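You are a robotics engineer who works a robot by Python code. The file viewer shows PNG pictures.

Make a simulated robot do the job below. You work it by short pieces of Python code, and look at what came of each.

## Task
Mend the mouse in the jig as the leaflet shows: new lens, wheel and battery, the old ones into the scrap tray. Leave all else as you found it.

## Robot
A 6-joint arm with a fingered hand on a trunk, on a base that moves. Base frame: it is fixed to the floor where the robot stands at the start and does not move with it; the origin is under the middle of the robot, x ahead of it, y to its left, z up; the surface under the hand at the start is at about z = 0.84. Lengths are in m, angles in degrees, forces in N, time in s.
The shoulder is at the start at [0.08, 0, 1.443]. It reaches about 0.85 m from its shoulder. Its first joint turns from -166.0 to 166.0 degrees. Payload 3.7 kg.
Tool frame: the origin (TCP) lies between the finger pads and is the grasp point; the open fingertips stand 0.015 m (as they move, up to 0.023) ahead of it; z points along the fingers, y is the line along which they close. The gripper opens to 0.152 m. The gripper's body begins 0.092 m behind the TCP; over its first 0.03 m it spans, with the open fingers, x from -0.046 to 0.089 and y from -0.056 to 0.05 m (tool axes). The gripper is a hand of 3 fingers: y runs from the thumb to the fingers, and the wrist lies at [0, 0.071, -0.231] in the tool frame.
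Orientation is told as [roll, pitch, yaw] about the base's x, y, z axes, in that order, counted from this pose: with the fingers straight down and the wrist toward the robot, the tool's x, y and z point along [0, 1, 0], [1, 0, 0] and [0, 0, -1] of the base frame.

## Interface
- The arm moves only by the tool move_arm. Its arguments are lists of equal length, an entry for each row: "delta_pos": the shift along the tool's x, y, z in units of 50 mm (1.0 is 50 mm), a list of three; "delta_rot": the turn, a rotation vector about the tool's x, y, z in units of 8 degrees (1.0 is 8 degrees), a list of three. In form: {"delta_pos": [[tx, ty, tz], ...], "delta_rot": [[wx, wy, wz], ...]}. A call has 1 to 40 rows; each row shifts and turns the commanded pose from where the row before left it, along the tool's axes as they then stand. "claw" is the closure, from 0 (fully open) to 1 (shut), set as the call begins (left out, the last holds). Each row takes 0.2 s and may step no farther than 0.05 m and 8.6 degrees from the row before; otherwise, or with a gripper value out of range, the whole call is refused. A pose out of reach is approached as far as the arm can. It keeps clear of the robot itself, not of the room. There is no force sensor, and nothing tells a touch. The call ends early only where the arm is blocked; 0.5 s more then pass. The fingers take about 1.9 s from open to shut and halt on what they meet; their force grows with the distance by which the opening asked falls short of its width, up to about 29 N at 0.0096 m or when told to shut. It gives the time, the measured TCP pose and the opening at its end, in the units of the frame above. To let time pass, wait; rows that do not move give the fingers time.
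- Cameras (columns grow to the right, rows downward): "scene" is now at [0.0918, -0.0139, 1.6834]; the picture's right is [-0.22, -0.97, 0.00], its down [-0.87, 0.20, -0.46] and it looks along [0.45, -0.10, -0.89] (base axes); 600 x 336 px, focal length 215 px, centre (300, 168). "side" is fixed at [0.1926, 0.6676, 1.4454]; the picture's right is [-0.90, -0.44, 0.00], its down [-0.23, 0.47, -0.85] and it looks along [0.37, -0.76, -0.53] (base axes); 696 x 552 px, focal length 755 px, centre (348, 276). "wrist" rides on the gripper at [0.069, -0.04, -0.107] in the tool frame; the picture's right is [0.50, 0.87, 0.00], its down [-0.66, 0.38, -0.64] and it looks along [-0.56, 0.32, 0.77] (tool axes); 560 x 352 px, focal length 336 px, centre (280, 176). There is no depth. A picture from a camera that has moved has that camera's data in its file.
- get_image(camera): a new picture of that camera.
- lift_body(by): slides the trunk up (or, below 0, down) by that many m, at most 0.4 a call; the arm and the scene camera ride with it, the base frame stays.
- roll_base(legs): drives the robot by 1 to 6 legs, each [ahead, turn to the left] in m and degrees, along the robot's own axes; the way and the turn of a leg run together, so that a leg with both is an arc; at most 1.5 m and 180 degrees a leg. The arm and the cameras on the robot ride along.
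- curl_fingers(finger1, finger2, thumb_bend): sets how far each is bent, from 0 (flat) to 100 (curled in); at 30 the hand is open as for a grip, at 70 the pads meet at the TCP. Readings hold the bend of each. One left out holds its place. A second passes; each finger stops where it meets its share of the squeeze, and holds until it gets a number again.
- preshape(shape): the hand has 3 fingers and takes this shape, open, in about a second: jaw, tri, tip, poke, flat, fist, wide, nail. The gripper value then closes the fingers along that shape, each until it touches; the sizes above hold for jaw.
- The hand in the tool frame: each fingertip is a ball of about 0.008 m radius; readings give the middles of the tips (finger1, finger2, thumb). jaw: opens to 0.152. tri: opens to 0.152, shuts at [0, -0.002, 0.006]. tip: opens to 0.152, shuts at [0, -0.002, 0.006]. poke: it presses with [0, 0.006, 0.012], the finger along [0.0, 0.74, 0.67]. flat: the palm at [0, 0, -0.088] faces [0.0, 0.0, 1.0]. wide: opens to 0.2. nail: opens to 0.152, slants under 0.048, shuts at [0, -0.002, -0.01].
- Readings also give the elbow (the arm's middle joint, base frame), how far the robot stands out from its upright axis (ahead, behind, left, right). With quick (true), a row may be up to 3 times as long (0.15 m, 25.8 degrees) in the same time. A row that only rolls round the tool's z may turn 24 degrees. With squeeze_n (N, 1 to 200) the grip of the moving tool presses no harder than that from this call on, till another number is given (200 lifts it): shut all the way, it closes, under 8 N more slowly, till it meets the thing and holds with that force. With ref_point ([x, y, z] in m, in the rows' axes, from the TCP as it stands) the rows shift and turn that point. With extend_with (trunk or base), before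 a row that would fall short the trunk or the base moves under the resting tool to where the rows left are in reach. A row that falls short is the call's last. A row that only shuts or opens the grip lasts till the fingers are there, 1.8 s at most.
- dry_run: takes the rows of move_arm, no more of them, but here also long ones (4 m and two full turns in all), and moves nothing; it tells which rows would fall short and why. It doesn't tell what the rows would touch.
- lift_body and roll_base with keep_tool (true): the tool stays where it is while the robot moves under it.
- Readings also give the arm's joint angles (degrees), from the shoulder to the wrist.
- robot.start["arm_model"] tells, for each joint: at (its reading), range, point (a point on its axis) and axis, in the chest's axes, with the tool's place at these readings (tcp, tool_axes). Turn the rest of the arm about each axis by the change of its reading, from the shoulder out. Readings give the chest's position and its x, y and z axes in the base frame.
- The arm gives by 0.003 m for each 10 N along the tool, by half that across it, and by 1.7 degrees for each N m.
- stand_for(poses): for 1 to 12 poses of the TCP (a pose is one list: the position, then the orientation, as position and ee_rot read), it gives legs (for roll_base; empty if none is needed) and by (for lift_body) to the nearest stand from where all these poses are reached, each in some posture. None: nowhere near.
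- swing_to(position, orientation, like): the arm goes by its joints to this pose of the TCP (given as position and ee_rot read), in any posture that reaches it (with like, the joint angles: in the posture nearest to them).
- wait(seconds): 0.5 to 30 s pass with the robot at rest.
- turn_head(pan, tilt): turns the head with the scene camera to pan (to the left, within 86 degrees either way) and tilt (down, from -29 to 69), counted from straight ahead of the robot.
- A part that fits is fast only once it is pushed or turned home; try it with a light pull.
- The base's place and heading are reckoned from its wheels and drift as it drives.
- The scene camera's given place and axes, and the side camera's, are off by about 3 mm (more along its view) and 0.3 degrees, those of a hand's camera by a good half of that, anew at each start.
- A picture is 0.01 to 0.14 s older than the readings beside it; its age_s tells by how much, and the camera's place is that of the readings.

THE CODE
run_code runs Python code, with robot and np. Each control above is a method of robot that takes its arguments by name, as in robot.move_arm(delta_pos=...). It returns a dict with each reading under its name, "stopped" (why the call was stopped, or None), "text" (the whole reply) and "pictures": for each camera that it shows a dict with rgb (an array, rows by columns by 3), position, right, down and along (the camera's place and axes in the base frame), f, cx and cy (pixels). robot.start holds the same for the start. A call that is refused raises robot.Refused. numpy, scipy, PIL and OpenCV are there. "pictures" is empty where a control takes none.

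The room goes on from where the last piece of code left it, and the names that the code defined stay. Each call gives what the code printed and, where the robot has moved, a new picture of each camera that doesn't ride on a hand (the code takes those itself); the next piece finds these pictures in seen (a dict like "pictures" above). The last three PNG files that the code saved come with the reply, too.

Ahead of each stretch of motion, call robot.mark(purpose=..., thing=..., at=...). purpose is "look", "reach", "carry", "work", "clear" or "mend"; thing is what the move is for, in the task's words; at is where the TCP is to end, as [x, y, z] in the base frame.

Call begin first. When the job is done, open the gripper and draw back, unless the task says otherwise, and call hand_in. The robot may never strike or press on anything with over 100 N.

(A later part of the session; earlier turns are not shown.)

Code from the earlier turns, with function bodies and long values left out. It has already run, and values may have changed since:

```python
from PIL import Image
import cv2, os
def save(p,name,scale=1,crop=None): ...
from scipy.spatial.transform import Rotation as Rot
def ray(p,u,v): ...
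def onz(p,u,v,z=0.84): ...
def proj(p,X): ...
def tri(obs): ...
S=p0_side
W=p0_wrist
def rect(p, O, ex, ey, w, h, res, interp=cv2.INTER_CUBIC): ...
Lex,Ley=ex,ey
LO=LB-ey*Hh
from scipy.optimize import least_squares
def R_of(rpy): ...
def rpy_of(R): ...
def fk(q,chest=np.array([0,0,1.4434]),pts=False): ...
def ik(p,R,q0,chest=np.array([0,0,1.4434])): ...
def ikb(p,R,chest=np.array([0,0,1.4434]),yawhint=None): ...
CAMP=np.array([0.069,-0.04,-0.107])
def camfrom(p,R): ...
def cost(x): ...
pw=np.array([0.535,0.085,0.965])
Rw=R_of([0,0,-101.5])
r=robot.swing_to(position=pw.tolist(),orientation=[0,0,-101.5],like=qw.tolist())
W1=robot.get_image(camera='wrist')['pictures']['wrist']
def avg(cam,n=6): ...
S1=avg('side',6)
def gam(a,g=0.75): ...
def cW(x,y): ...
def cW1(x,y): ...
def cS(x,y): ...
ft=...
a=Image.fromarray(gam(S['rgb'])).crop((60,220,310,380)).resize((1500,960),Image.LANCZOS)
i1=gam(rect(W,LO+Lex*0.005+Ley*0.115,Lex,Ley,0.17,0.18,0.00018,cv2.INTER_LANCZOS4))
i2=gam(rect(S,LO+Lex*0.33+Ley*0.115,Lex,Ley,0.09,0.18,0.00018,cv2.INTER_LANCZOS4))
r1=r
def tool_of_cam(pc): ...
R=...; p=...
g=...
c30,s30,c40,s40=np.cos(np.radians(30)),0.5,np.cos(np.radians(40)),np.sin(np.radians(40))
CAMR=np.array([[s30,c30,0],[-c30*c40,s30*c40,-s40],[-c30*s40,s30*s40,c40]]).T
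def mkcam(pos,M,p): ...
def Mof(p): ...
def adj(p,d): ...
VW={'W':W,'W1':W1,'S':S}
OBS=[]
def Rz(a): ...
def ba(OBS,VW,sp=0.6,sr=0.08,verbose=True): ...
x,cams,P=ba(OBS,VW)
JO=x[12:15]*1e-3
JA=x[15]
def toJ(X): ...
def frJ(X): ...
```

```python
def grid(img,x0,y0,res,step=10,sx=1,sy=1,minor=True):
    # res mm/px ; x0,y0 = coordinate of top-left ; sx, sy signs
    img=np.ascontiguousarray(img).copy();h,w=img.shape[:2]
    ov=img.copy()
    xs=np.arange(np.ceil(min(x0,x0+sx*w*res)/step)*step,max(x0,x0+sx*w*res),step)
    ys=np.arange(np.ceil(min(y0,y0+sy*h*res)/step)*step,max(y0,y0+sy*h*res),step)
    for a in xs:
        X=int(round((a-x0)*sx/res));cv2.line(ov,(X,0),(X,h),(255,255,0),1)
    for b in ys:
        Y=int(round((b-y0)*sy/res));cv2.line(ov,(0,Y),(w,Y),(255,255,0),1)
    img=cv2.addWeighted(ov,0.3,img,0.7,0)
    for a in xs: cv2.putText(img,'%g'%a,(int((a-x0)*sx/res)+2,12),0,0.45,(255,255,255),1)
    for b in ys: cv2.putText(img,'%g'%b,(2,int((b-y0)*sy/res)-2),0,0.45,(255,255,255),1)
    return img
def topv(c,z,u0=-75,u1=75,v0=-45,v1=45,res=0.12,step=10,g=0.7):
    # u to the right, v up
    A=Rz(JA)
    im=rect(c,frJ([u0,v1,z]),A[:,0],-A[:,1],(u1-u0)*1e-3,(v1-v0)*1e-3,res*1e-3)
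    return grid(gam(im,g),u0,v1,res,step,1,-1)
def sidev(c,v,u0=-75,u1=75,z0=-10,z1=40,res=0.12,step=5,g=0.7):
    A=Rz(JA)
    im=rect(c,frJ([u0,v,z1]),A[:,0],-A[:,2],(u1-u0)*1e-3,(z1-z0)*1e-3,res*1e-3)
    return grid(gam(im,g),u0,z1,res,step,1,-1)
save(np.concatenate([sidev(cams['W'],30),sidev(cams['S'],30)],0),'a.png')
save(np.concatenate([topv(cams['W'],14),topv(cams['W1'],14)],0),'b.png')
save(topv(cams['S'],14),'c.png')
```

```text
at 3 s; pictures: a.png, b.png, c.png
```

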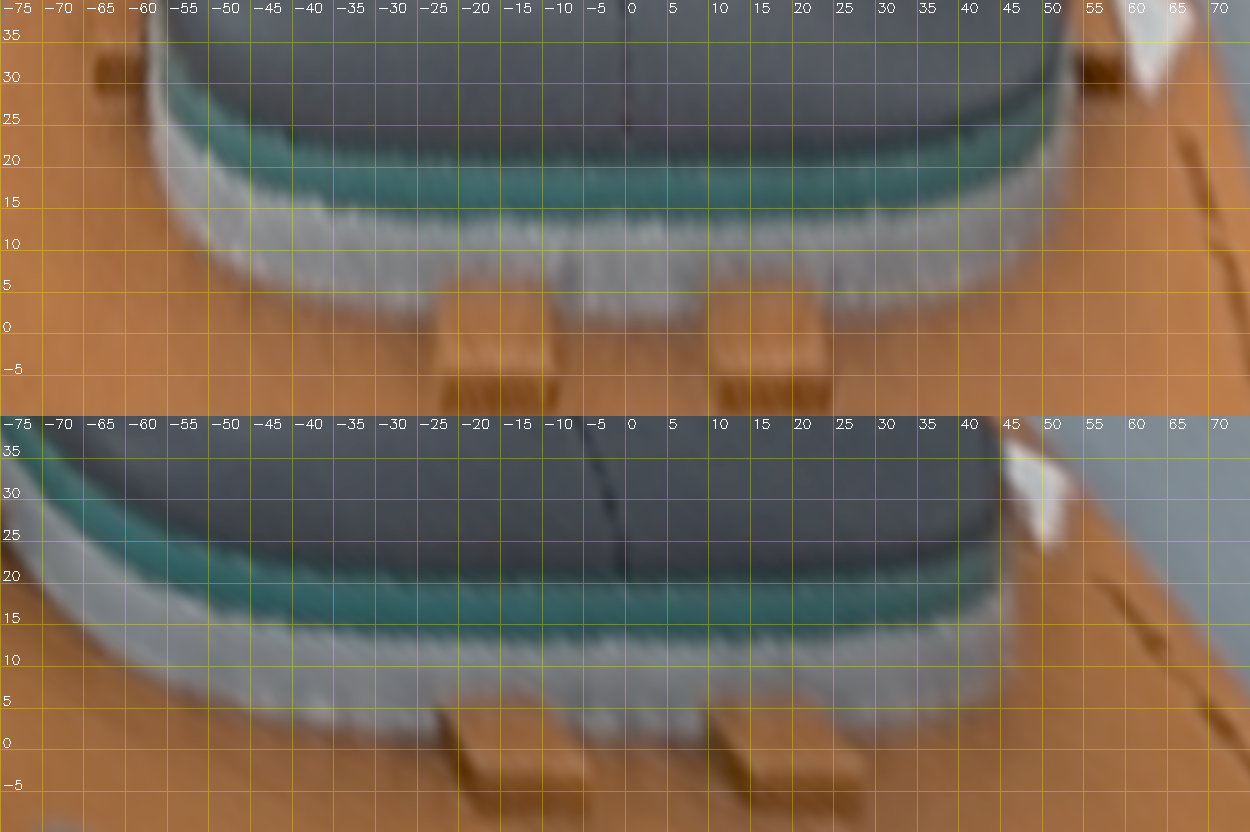

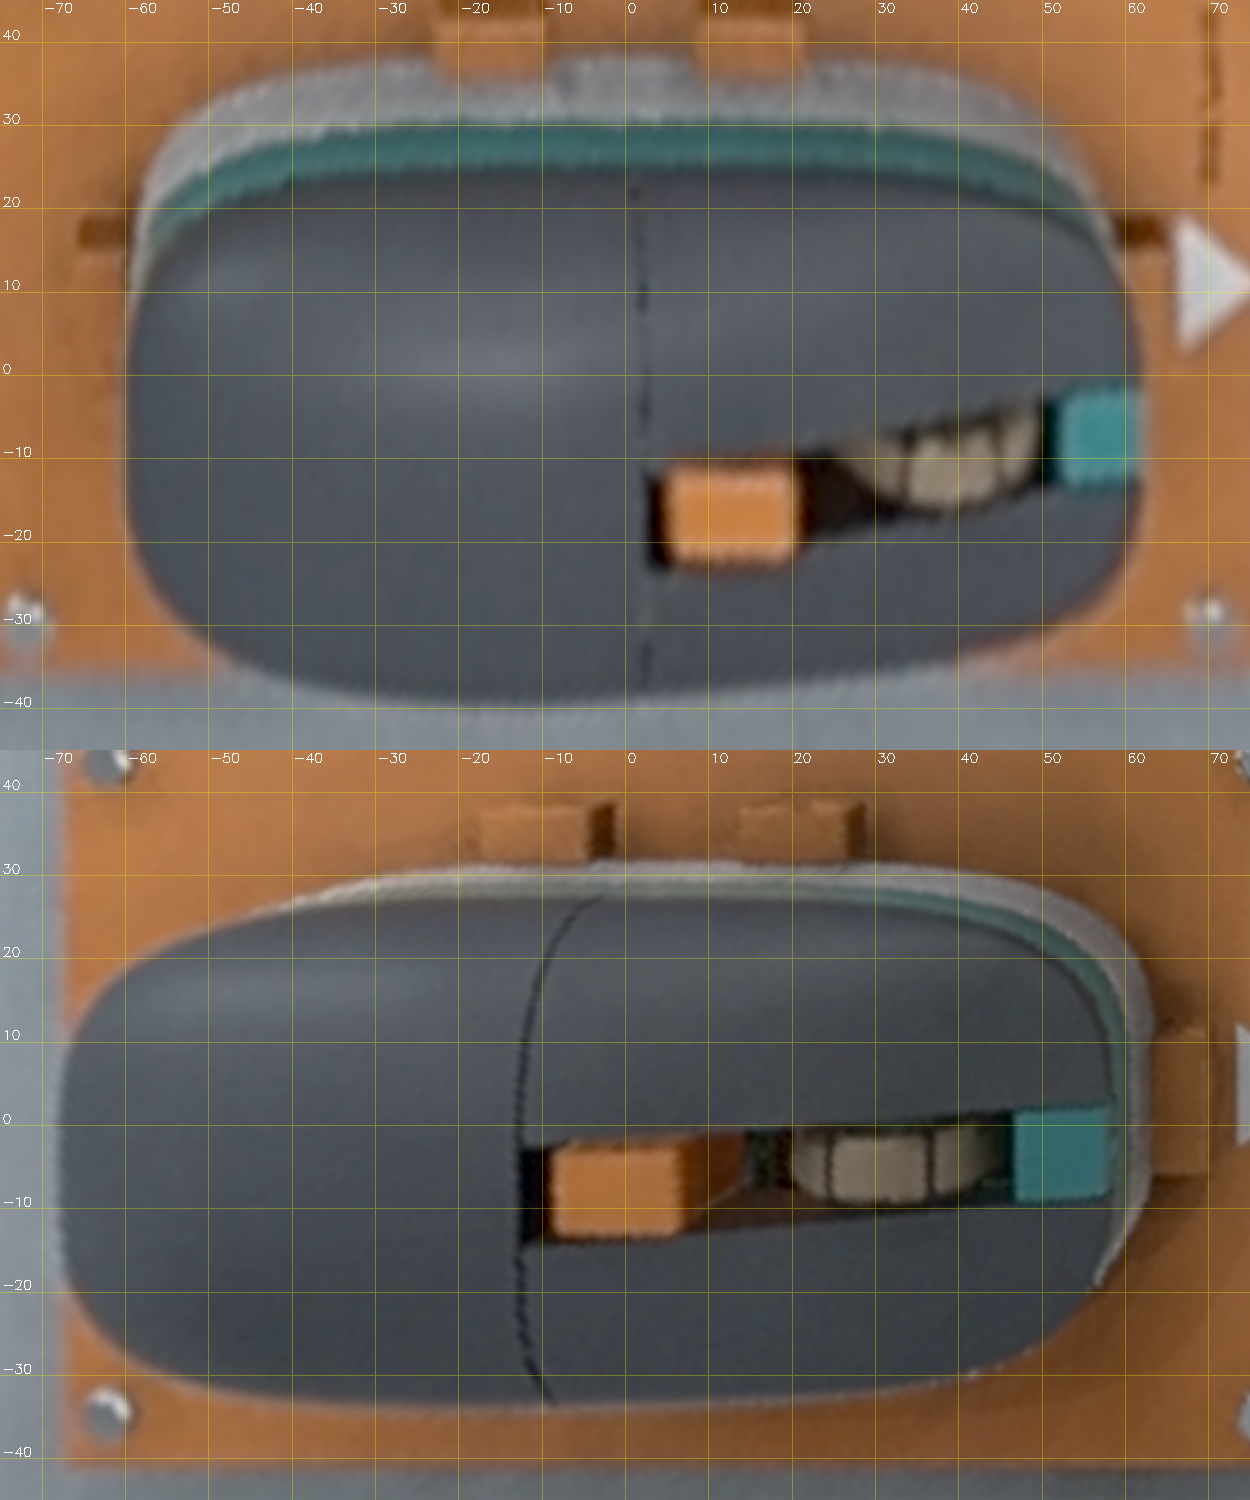

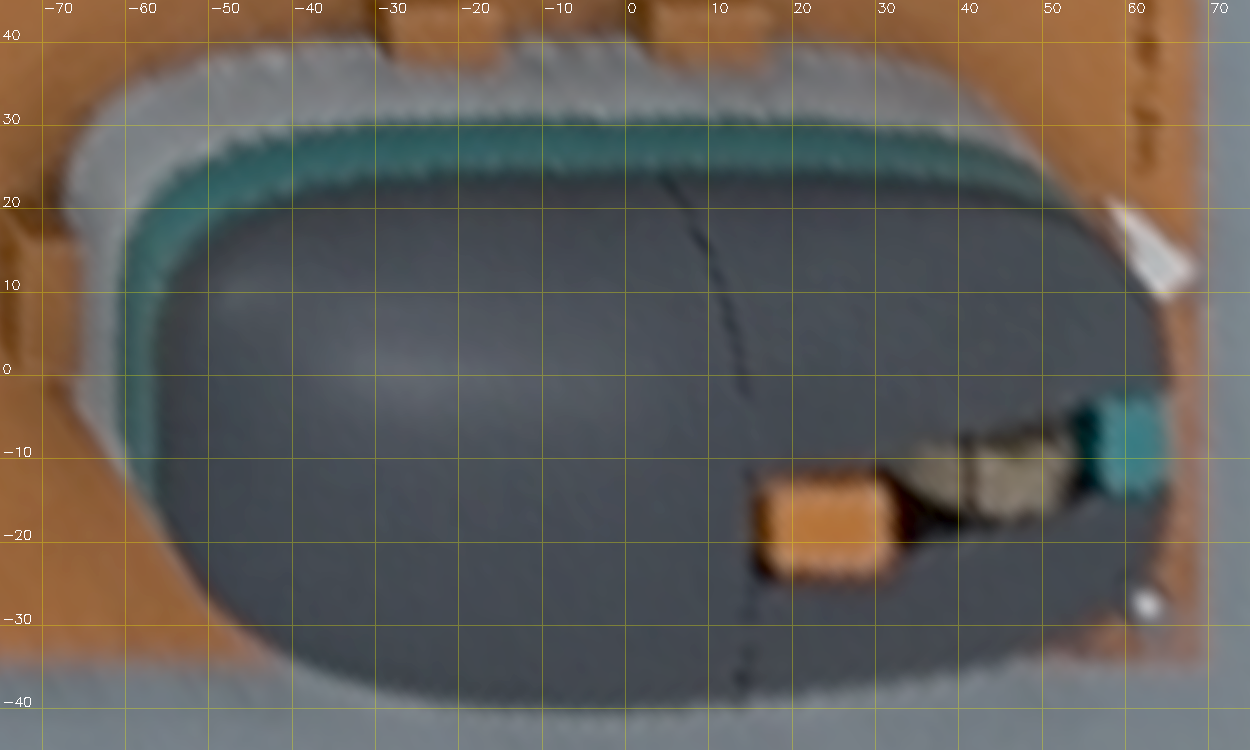

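```python
def endv(c,u,v0=-45,v1=45,z0=-5,z1=45,res=0.08,step=5,g=0.6):
    A=Rz(JA)
    im=rect(c,frJ([u,v1,z1]),-A[:,1],-A[:,2],(v1-v0)*1e-3,(z1-z0)*1e-3,res*1e-3)
    return grid(gam(im,g),v1,z1,res,step,-1,-1)
save(np.concatenate([endv(cams['W1'],0.3),endv(cams['S'],0.3)],0),'a.png')
save(topv(cams['W'],-4,-30,230,60,330,res=0.22),'b.png')
save(topv(cams['S'],-4,-30,230,60,330,res=0.22),'c.png')
```

```text
at 3 s; pictures: a.png, b.png, c.png
```

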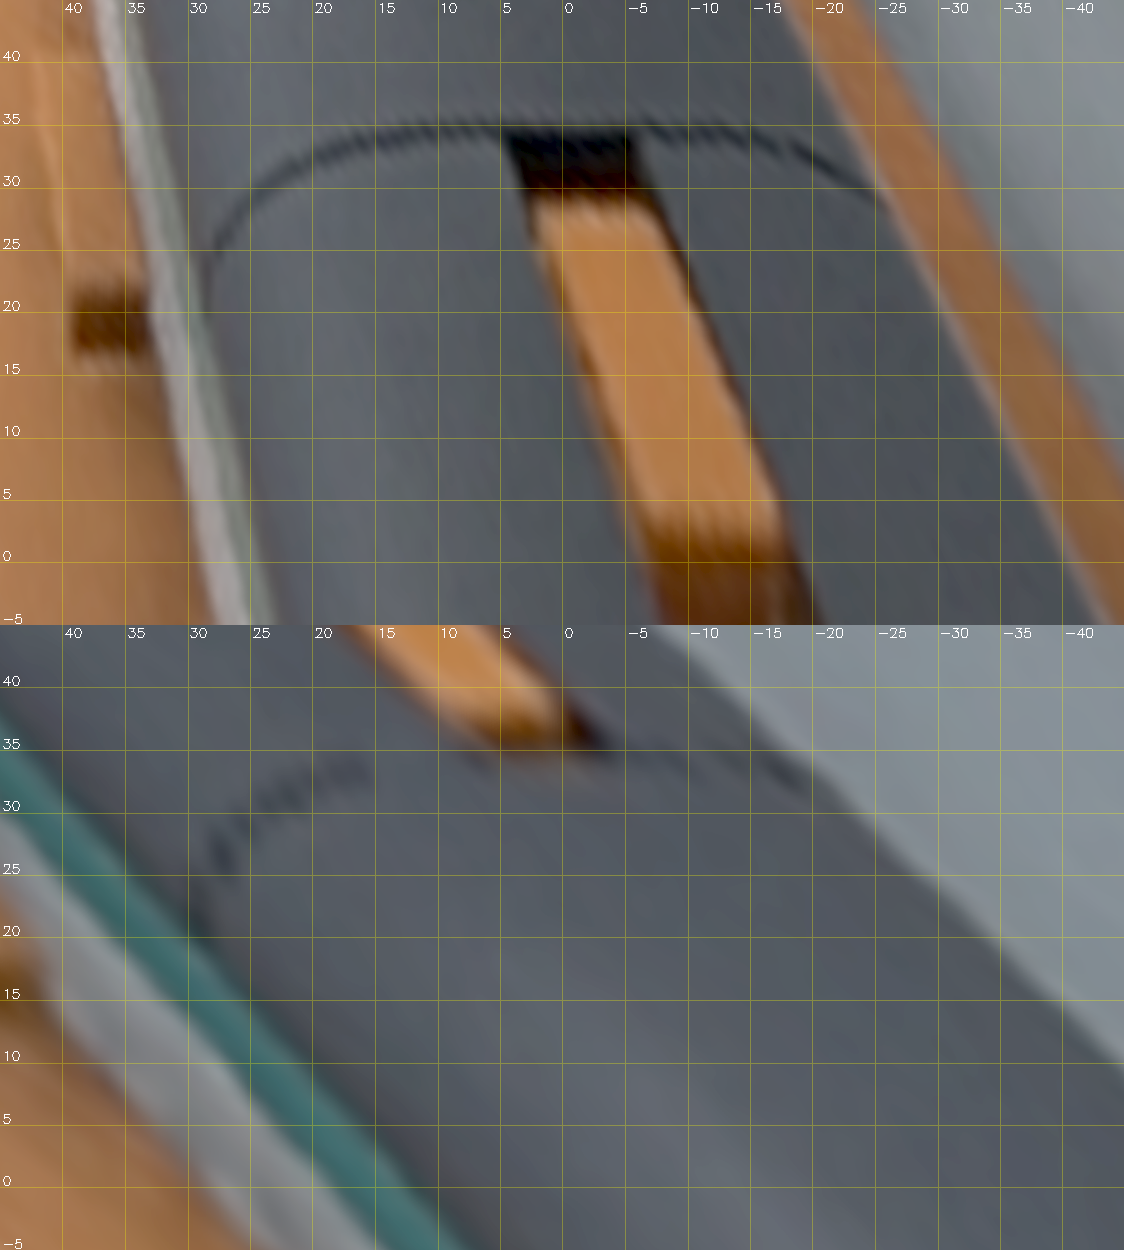

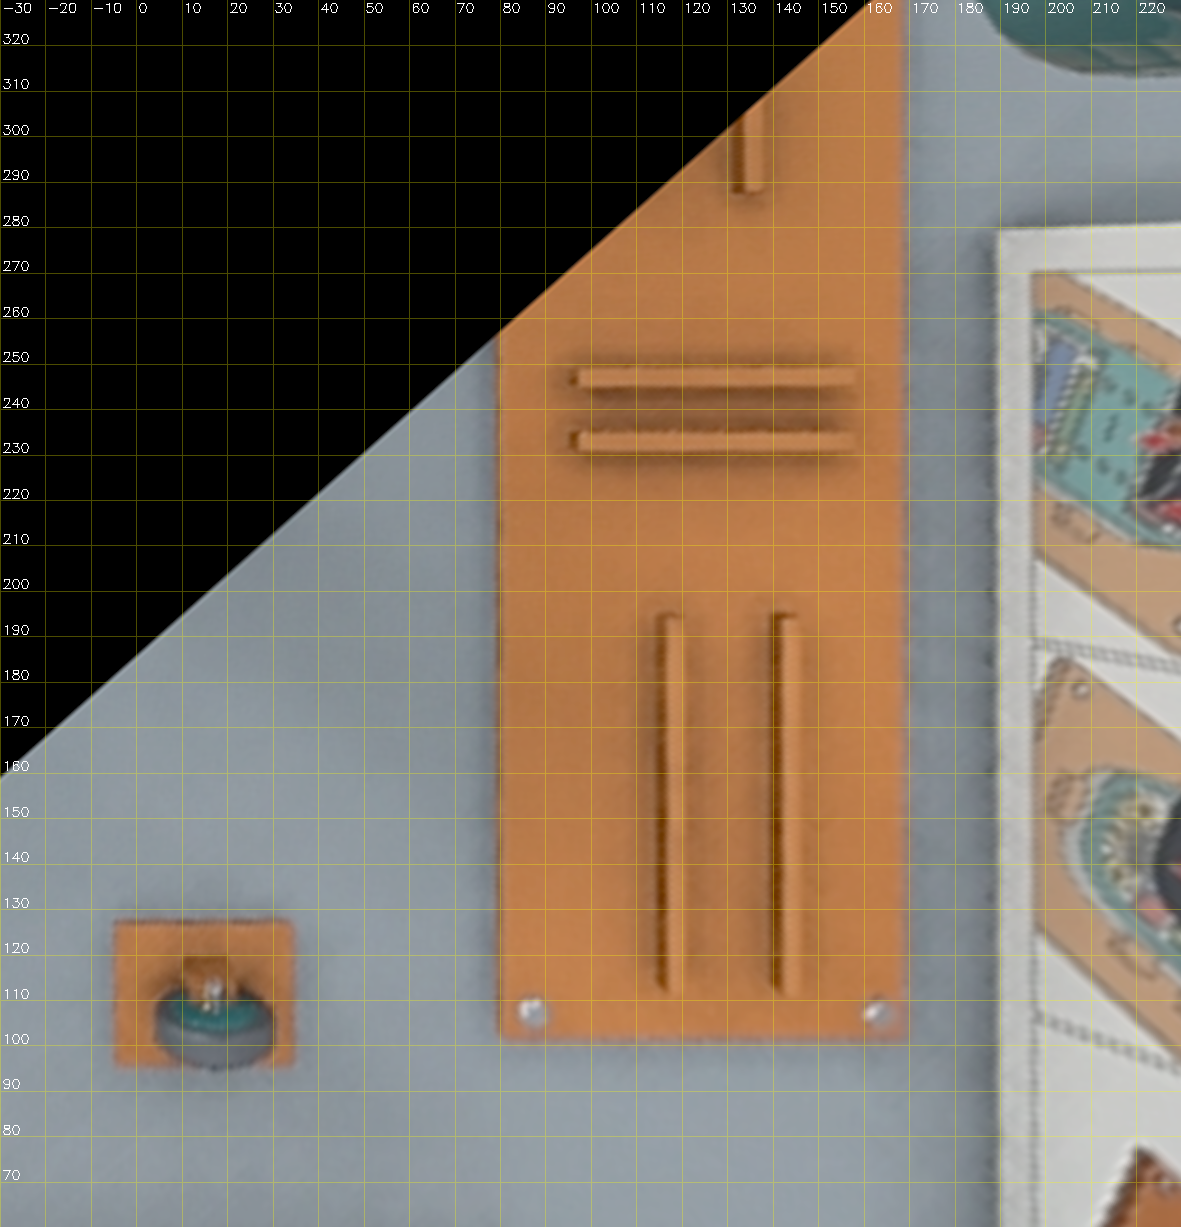

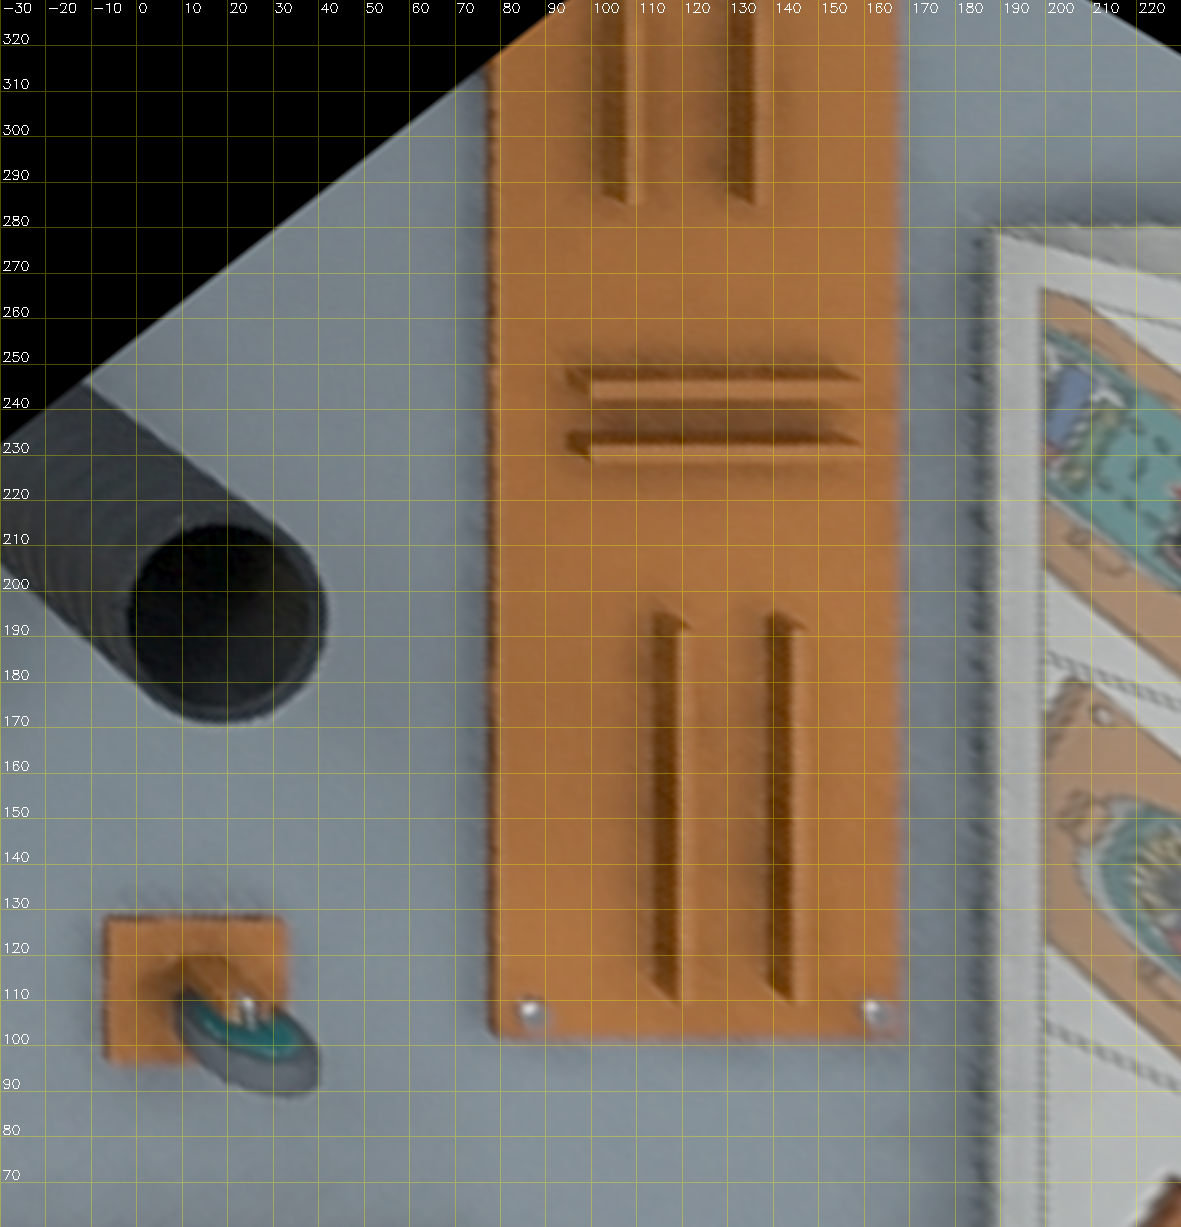

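```python
from scipy.spatial.transform import Slerp
CMD=[pw.copy(),Rw.copy()]
LOG=[]
def RJ(yaw,tilt=None):
    R=R_of([0,0,JA+yaw])
    if tilt is not None: R=Rot.from_rotvec(Rz(JA)@np.radians(tilt)).as_matrix()@R
    return R
def rows_to(wps,start=None):
    p,R=(CMD if start is None else start);p=p.copy();R=R.copy()
    dp=[];dr=[]
    for wp in wps:
        p1,R1,step=wp[:3]; astep=wp[3] if len(wp)>3 else 7.5
        rv=Rot.from_matrix(R.T@R1).as_rotvec()
        n=max(1,int(np.ceil(np.linalg.norm(p1-p)*1e3/step-1e-6)),int(np.ceil(np.degrees(np.linalg.norm(rv))/astep-1e-6)))
        d=(p1-p)/n;dR=Rot.from_rotvec(rv/n).as_matrix()
        for i in range(n):
            dp.append((R.T@d/0.05).tolist());dr.append((np.degrees(rv/n)/8).tolist())
            p=p+d;R=R@dR
    return dp,dr,p,R
def wp(u,v,z,yaw,step=30,tilt=None,astep=7.5): return (frJ([u,v,z]),RJ(yaw,tilt),step,astep)
def tipsJ(r):
    return toJ(CMD[0]+np.array(r['fingertips'])@CMD[1].T)
def report(r):
    R=R_of(r['ee_rot']);p=np.array(r['position'])
    ft_=np.array(r['fingertips'])*1e3
    print('t',r['clock'],'stop',r['stopped'],'| cmdJ',np.round(toJ(CMD[0]),1),'measJ',np.round(toJ(p),1),'rot err',np.round(np.degrees(Rot.from_matrix(Rz(JA).T@R@CMD[1].T@Rz(JA)).as_rotvec()),1),
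      '\n  grip',r['grip_width'],r['shape'],'bend',r['bend'],'tip r',np.round(np.hypot(ft_[:,0],ft_[:,1]),1),'tip z',ft_[:,2].round(1),'\n  q',r['joint angles'],'chest',r['chest position'])
def go(wps,hold=0,quiet=False,**kw):
    global last
    dp,dr,p,R=rows_to(wps)
    dp+= [[0,0,0]]*hold; dr+=[[0,0,0]]*hold
    r=robot.move_arm(delta_pos=dp,delta_rot=dr,**kw)
    CMD[0],CMD[1]=p,R; last=r; LOG.append((p.copy(),R.copy(),{k:v for k,v in r.items() if k!='pictures'}))
    if not quiet: report(r)
    if r['stopped']: print(r['text'])
    return r
def dry(wps):
    dp,dr,p,R=rows_to(wps); r=robot.dry_run(delta_pos=dp,delta_rot=dr); print(len(dp),'rows:',r['text'])
def mark(purpose,thing,u,v,z): robot.mark(purpose=purpose,thing=thing,at=np.round(frJ([u,v,z]),4).tolist())
HE=x[:6].copy();SD=x[6:12].copy()
PIC={}
def shot(name,n=3):
    p=avg('wrist',n);p['cmd']=(CMD[0].copy(),CMD[1].copy());p['read']=LOG[-1][2] if LOG else None
    PIC[name]=p;VW[name]=p
    t,R=tool_of_cam(p);print(name,'cam-derived TCP J',np.round(toJ(t),2),'rot',np.round(np.degrees(Rot.from_matrix(Rz(JA).T@R@CMD[1].T@Rz(JA)).as_rotvec()),2))
    return p
w=[wp(-27,0,62,-120,25)]
dry(w)
mark('reach','mouse cover',-27,0,62)
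r=go(w,claw=0.42)
A1=shot('A1');save(A1,'a.png',2.5)
print(r['fingertips'])
```

```text
5 rows: every row is in reach
fingertips at the last pose, as now bent (base frame): [[0.477, -0.015, 0.908], [0.368, 0.083, 0.907], [0.506, 0.128, 0.907]]
t 4.6 stop None | cmdJ [-27.   0.  62.] measJ [-26.3  -0.2  60.3] rot err [-0.   0.1 -0.1] 
  grip 0.0912 jaw bend [47.0, 47.0, 46.0] tip r [52.4 52.3 54.6] tip z [6.1 6.  6.2] 
  q [-2.2, 4.8, 0.0, 101.6, 28.2, -77.8, 135.1] chest [0.0004, -0.0001, 1.4409]
A1 cam-derived TCP J [-27.42   0.07  60.47] rot [-0.05  0.19  0.02]
[[0.045, 0.0268, 0.0061], [-0.0452, 0.0263, 0.006], [-0.0007, -0.0546, 0.0062]]
at 5 s; pictures: scene, side, a.png
```

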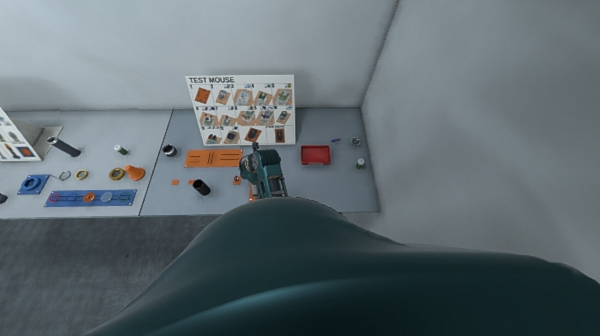

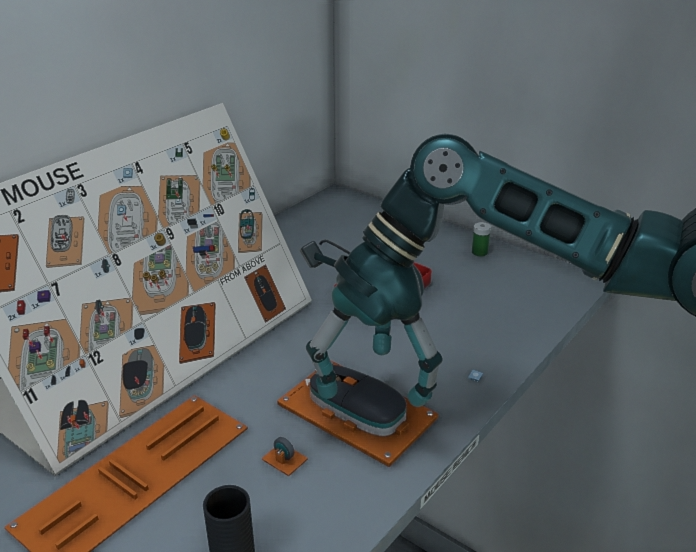

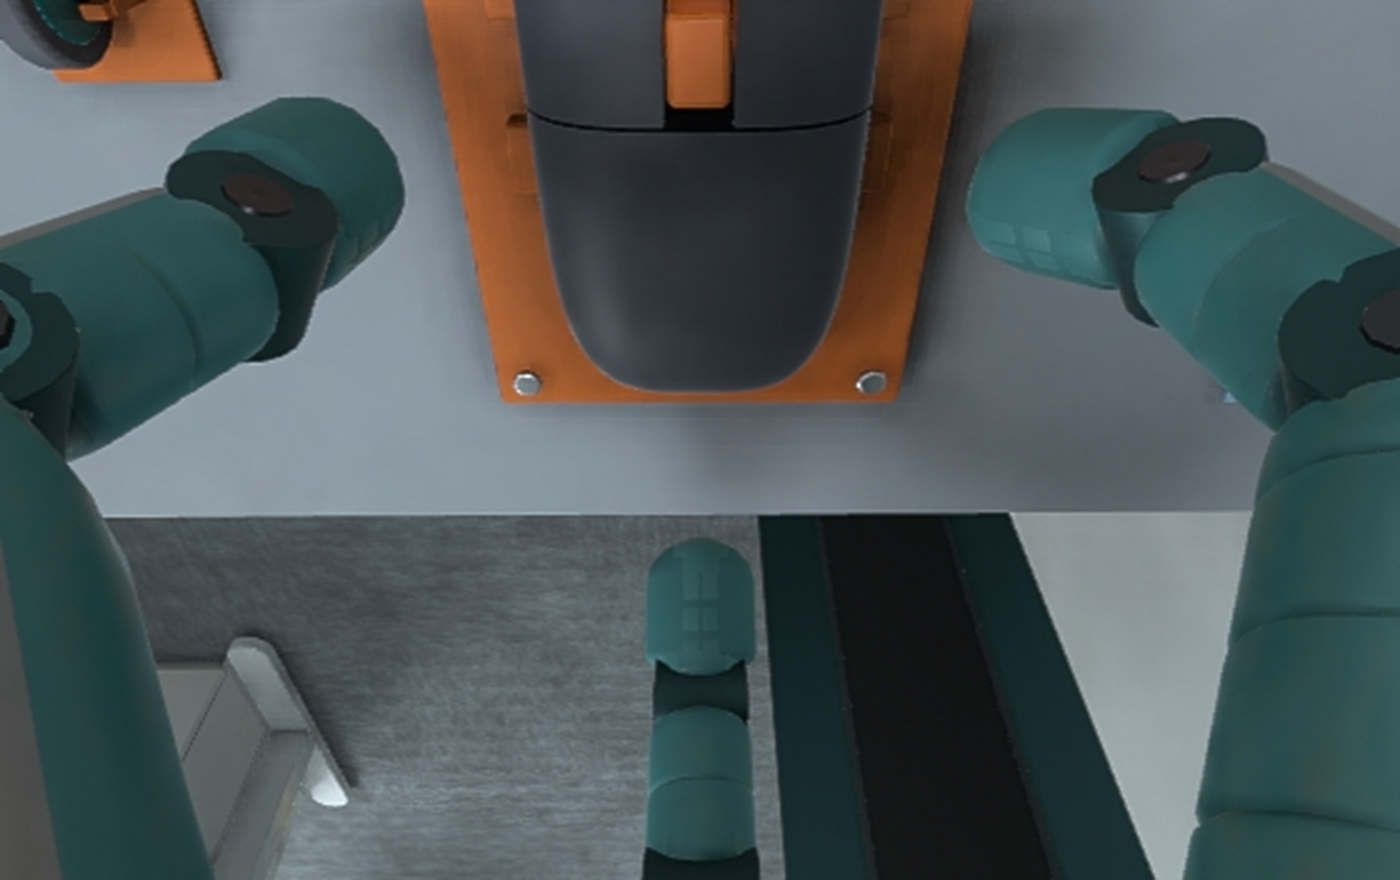

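```python
def toolcam(he=None,p=None):
    c=dict(position=CAMP.copy(),right=CAMR[:,0],down=CAMR[:,1],along=CAMR[:,2],f=336.2,cx=280.,cy=176.,rgb=None if p is None else p['rgb'])
    c['position']=np.array([0.069,-0.03984,-0.107])
    return c if he is None else adj(c,he)
def ballpts(c,X,r=0.008):
    d=X-c['position'];D=np.linalg.norm(d);d/=D
    a=np.cross(d,[0.3,0.5,0.8]);a/=np.linalg.norm(a);b=np.cross(d,a)
    t=np.linspace(0,2*np.pi,40)
    return proj(c,X-d*r*r/D+r*np.sqrt(1-r*r/D/D)*(np.cos(t)[:,None]*a+np.sin(t)[:,None]*b))
def show(p,name,scale=2.5,crop=None,lines=(),g=0.8):
    h,w=p['rgb'].shape[:2]
    crop=crop or (0,0,w,h)
    im=np.array(Image.fromarray(gam(p['rgb'],g)).crop(crop).resize((int((crop[2]-crop[0])*scale),int((crop[3]-crop[1])*scale)),Image.BICUBIC))
    for uv,col in lines:
        q=((np.atleast_2d(uv)-crop[:2])*scale-0.5)
        if len(q)==1: cv2.drawMarker(im,tuple(np.round(q[0]).astype(int).tolist()),col,cv2.MARKER_CROSS,12,1)
        else: cv2.polylines(im,[np.round(q*16).astype(np.int32)],False,col,1,cv2.LINE_AA,4)
    if name: Image.fromarray(im).save(name)
    return im
for n,u,v in [('NL',527,384),('NR',872,382),('cNL',503,403),('cNR',896,401),('slotL',664,130),('slotR',735,130)]: OBS.append(('A1',n,u/2.5,v/2.5))
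OBS.append(('A1','dpi',698/2.5,59/2.5))
x,cams,P=ba(OBS,VW)
L=[]
for t in np.array(r['fingertips']):
    L.append((ballpts(toolcam(),t),(255,255,0)));L.append((ballpts(toolcam(x[:6]),t),(255,0,0)))
show(A1,'a.png',3,(50,20,520,300),L)
SA=avg('side',4);cs=adj(SA,x[6:12])
t_,R_=tool_of_cam(A1)
show(SA,'b.png',8,(290,320,460,440),[(ballpts(cs,t_+R_@t),(255,0,0)) for t in np.array(r['fingertips'])])
```

```text
cost 30.36076549557848 he [ 0.8195  1.1071  5.3081 -0.1807 -0.0009 -0.0145] sd [0.907  1.4228 1.9161 0.1279 0.127  0.1339] 
side [ 0.7895 -1.2533 -2.1339  0.0234  0.0585 -0.2788] 
jig [476.6848  59.613  850.8721 -11.6509  73.9518  42.0108] [0.6757 0.8291 2.5489 0.1687 0.3914 0.2492]
[[-0.0619  0.1804  0.1794 -0.0002 -0.0231  0.0748]
 [ 0.1035  0.0335  0.1242 -0.0365 -0.0049  0.0225]
 [ 0.0849 -0.0458 -0.0917  0.0002  0.0282 -0.1147]]
big [('A1', 'cNL', [-0.0, -1.0])]
at 5 s; pictures: a.png, b.png
```

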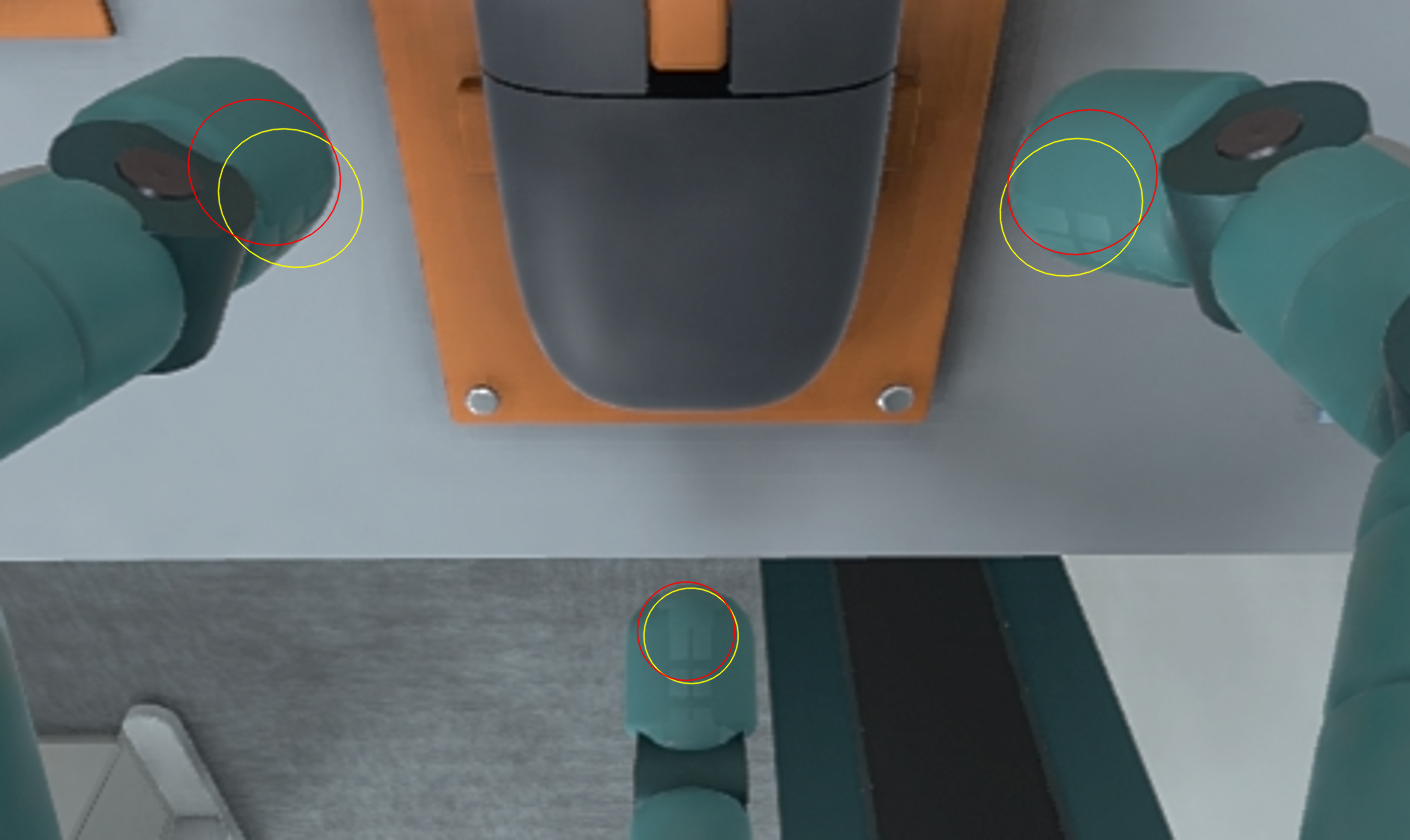

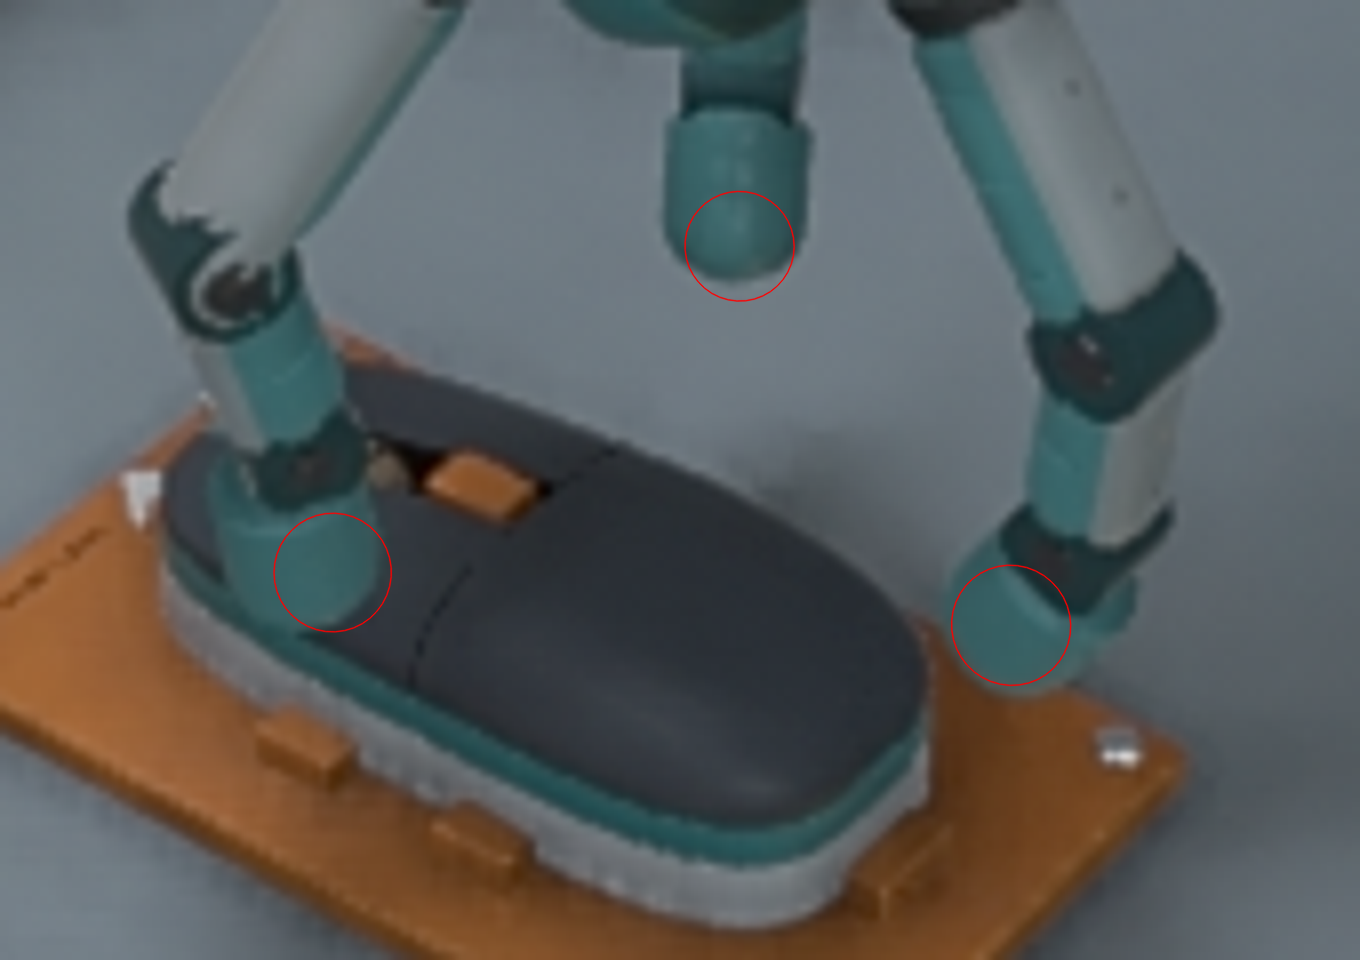

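```python
HEP=np.array([0.1,1.0,6.3,0,0,0]);HES=np.array([0.4,1.5,1.5,.17,.17,.17])
def ba(OBS,VW,sp=0.4,sr=0.08,verbose=True):
    names=sorted({o[1] for o in OBS}-{'NL','NR','FL','FR'})
    vs=sorted({o[0] for o in OBS}-{'S'})
    init={n:tri([(VW[o[0]],o[2],o[3]) for o in OBS if o[1]==n])[0] for n in names}
    x0=np.r_[np.zeros(12),[476,60,850,-11.7,74,42],np.zeros(6*len(vs)),np.concatenate([init[n] for n in names])*1e3]
    def unpack(x):
        he,sd,j=x[:6],x[6:12],x[12:18]
        cams={'S':adj(VW['S'],sd)}
        for i,v in enumerate(vs): cams[v]=adj(adj(VW[v],x[18+6*i:24+6*i]),he)
        pts={n:x[18+6*len(vs)+3*i:21+6*len(vs)+3*i]*1e-3 for i,n in enumerate(names)}
        for n,a,b in [('NL',-1,1),('NR',-1,-1),('FL',1,1),('FR',1,-1)]:
            pts[n]=(j[:3]+Rz(j[3])@np.array([a*j[4],b*j[5],0]))*1e-3
        return cams,pts
    def f(x):
        cams,pts=unpack(x)
        r=[(proj(cams[v],pts[n])-[u,w])/0.35 for v,n,u,w in OBS]
        r.append((x[:6]-HEP)/HES);r.append(x[6:12]/[3,3,6,.3,.3,.3])
        r.append(x[18:18+6*len(vs)]/np.tile([sp,sp,sp,sr,sr,sr],len(vs)))
        return np.concatenate(r)
    s=least_squares(f,x0,loss='soft_l1',f_scale=2)
    cams,pts=unpack(s.x)
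    if verbose:
        sd=np.sqrt(np.diag(np.linalg.inv(s.jac.T@s.jac)))
        print('cost',s.cost,'he',s.x[:6],'sd',sd[:6],'\nside',s.x[6:12],'\njig',s.x[12:18],sd[12:18]);print(s.x[18:18+6*len(vs)].reshape(-1,6))
        rr=s.fun[:2*len(OBS)].reshape(-1,2)*0.35
        print('big',[(o[0],o[1],np.round(e,1).tolist()) for o,e in zip(OBS,rr) if np.abs(e).max()>0.8])
    return s.x,cams,pts
x,cams,P=ba(OBS,VW)
JO=x[12:15]*1e-3;JA=x[15];HE=x[:6].copy();SD=x[6:12].copy()
mark('reach','mouse cover',-32,0,32)
r=go([wp(-32,0,40,-120,12),wp(-32,0,32,-120,5)])
A2=shot('A2')
r=go([],hold=1,claw=1.0,squeeze_n=16)
A3=shot('A3')
print(np.round(tipsJ(r),1))
a=show(A2,None,3,(50,0,520,240));b=show(A3,None,3,(50,0,520,240));save(np.concatenate([a,b]),'a.png')
def side(name='b.png',crop=(270,320,460,470),scale=7,n=3,lines=()):
    p=adj(avg('side',n),SD); show(p,name,scale,crop,lines,0.7); return p
SA=side()
```

```text
cost 28.161381643869984 he [ 0.2191  1.0529  6.5843 -0.1228  0.0236  0.016 ] sd [0.3772 1.0987 1.1922 0.1174 0.1055 0.1322] 
side [ 0.6966 -0.8638  0.1656 -0.0202  0.0732 -0.2564] 
jig [476.413   60.0497 850.3992 -11.6638  73.7019  41.8747] [0.5685 0.527  1.8315 0.1646 0.2871 0.2008]
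[[ 0.0221  0.1274  0.0486 -0.0089 -0.0161  0.0715]
 [ 0.039  -0.077   0.0688 -0.016  -0.0083  0.0374]
 [ 0.0567 -0.0456 -0.0977 -0.0007  0.0306 -0.1245]]
big [('W', 'seamL', [0.2, -0.8]), ('A1', 'cNL', [-0.0, -0.9])]
t 5.9 stop None | cmdJ [-32.   0.  32.] measJ [-33.4  -1.   33.2] rot err [ 0.1  0.1 -0. ] 
  grip 0.0882 jaw bend [47.0, 47.0, 47.0] tip r [52.4 52.3 52. ] tip z [6.1 6.  6.1] 
  q [-2.4, 3.3, 0.0, 96.6, 29.1, -72.0, 132.0] chest [0.0003, -0.0003, 1.4419]
A2 cam-derived TCP J [-33.01   0.57  31.36] rot [ 0.05  0.11 -0.11]
t 7.6 stop None | cmdJ [-32.   0.  32.] measJ [-33.6  -0.9  33.1] rot err [ 0.1  0.1 -0. ] 
  grip 0.0599 jaw bend [53.0, 58.0, 53.0] tip r [40.7 31.5 40.4] tip z [6.1 7.5 5.9] 
  q [-2.4, 3.3, 0.0, 96.6, 29.1, -72.0, 132.0] chest [0.0001, -0.0002, 1.4419]
A3 cam-derived TCP J [-33.42   0.45  31.68] rot [ 0.03  0.13 -0.12]
[[-11.3 -35.   25.9]
 [-63.5  -0.8  24.5]
 [-12.1  35.1  26.1]]
at 8 s; pictures: scene, side, a.png, b.png
```

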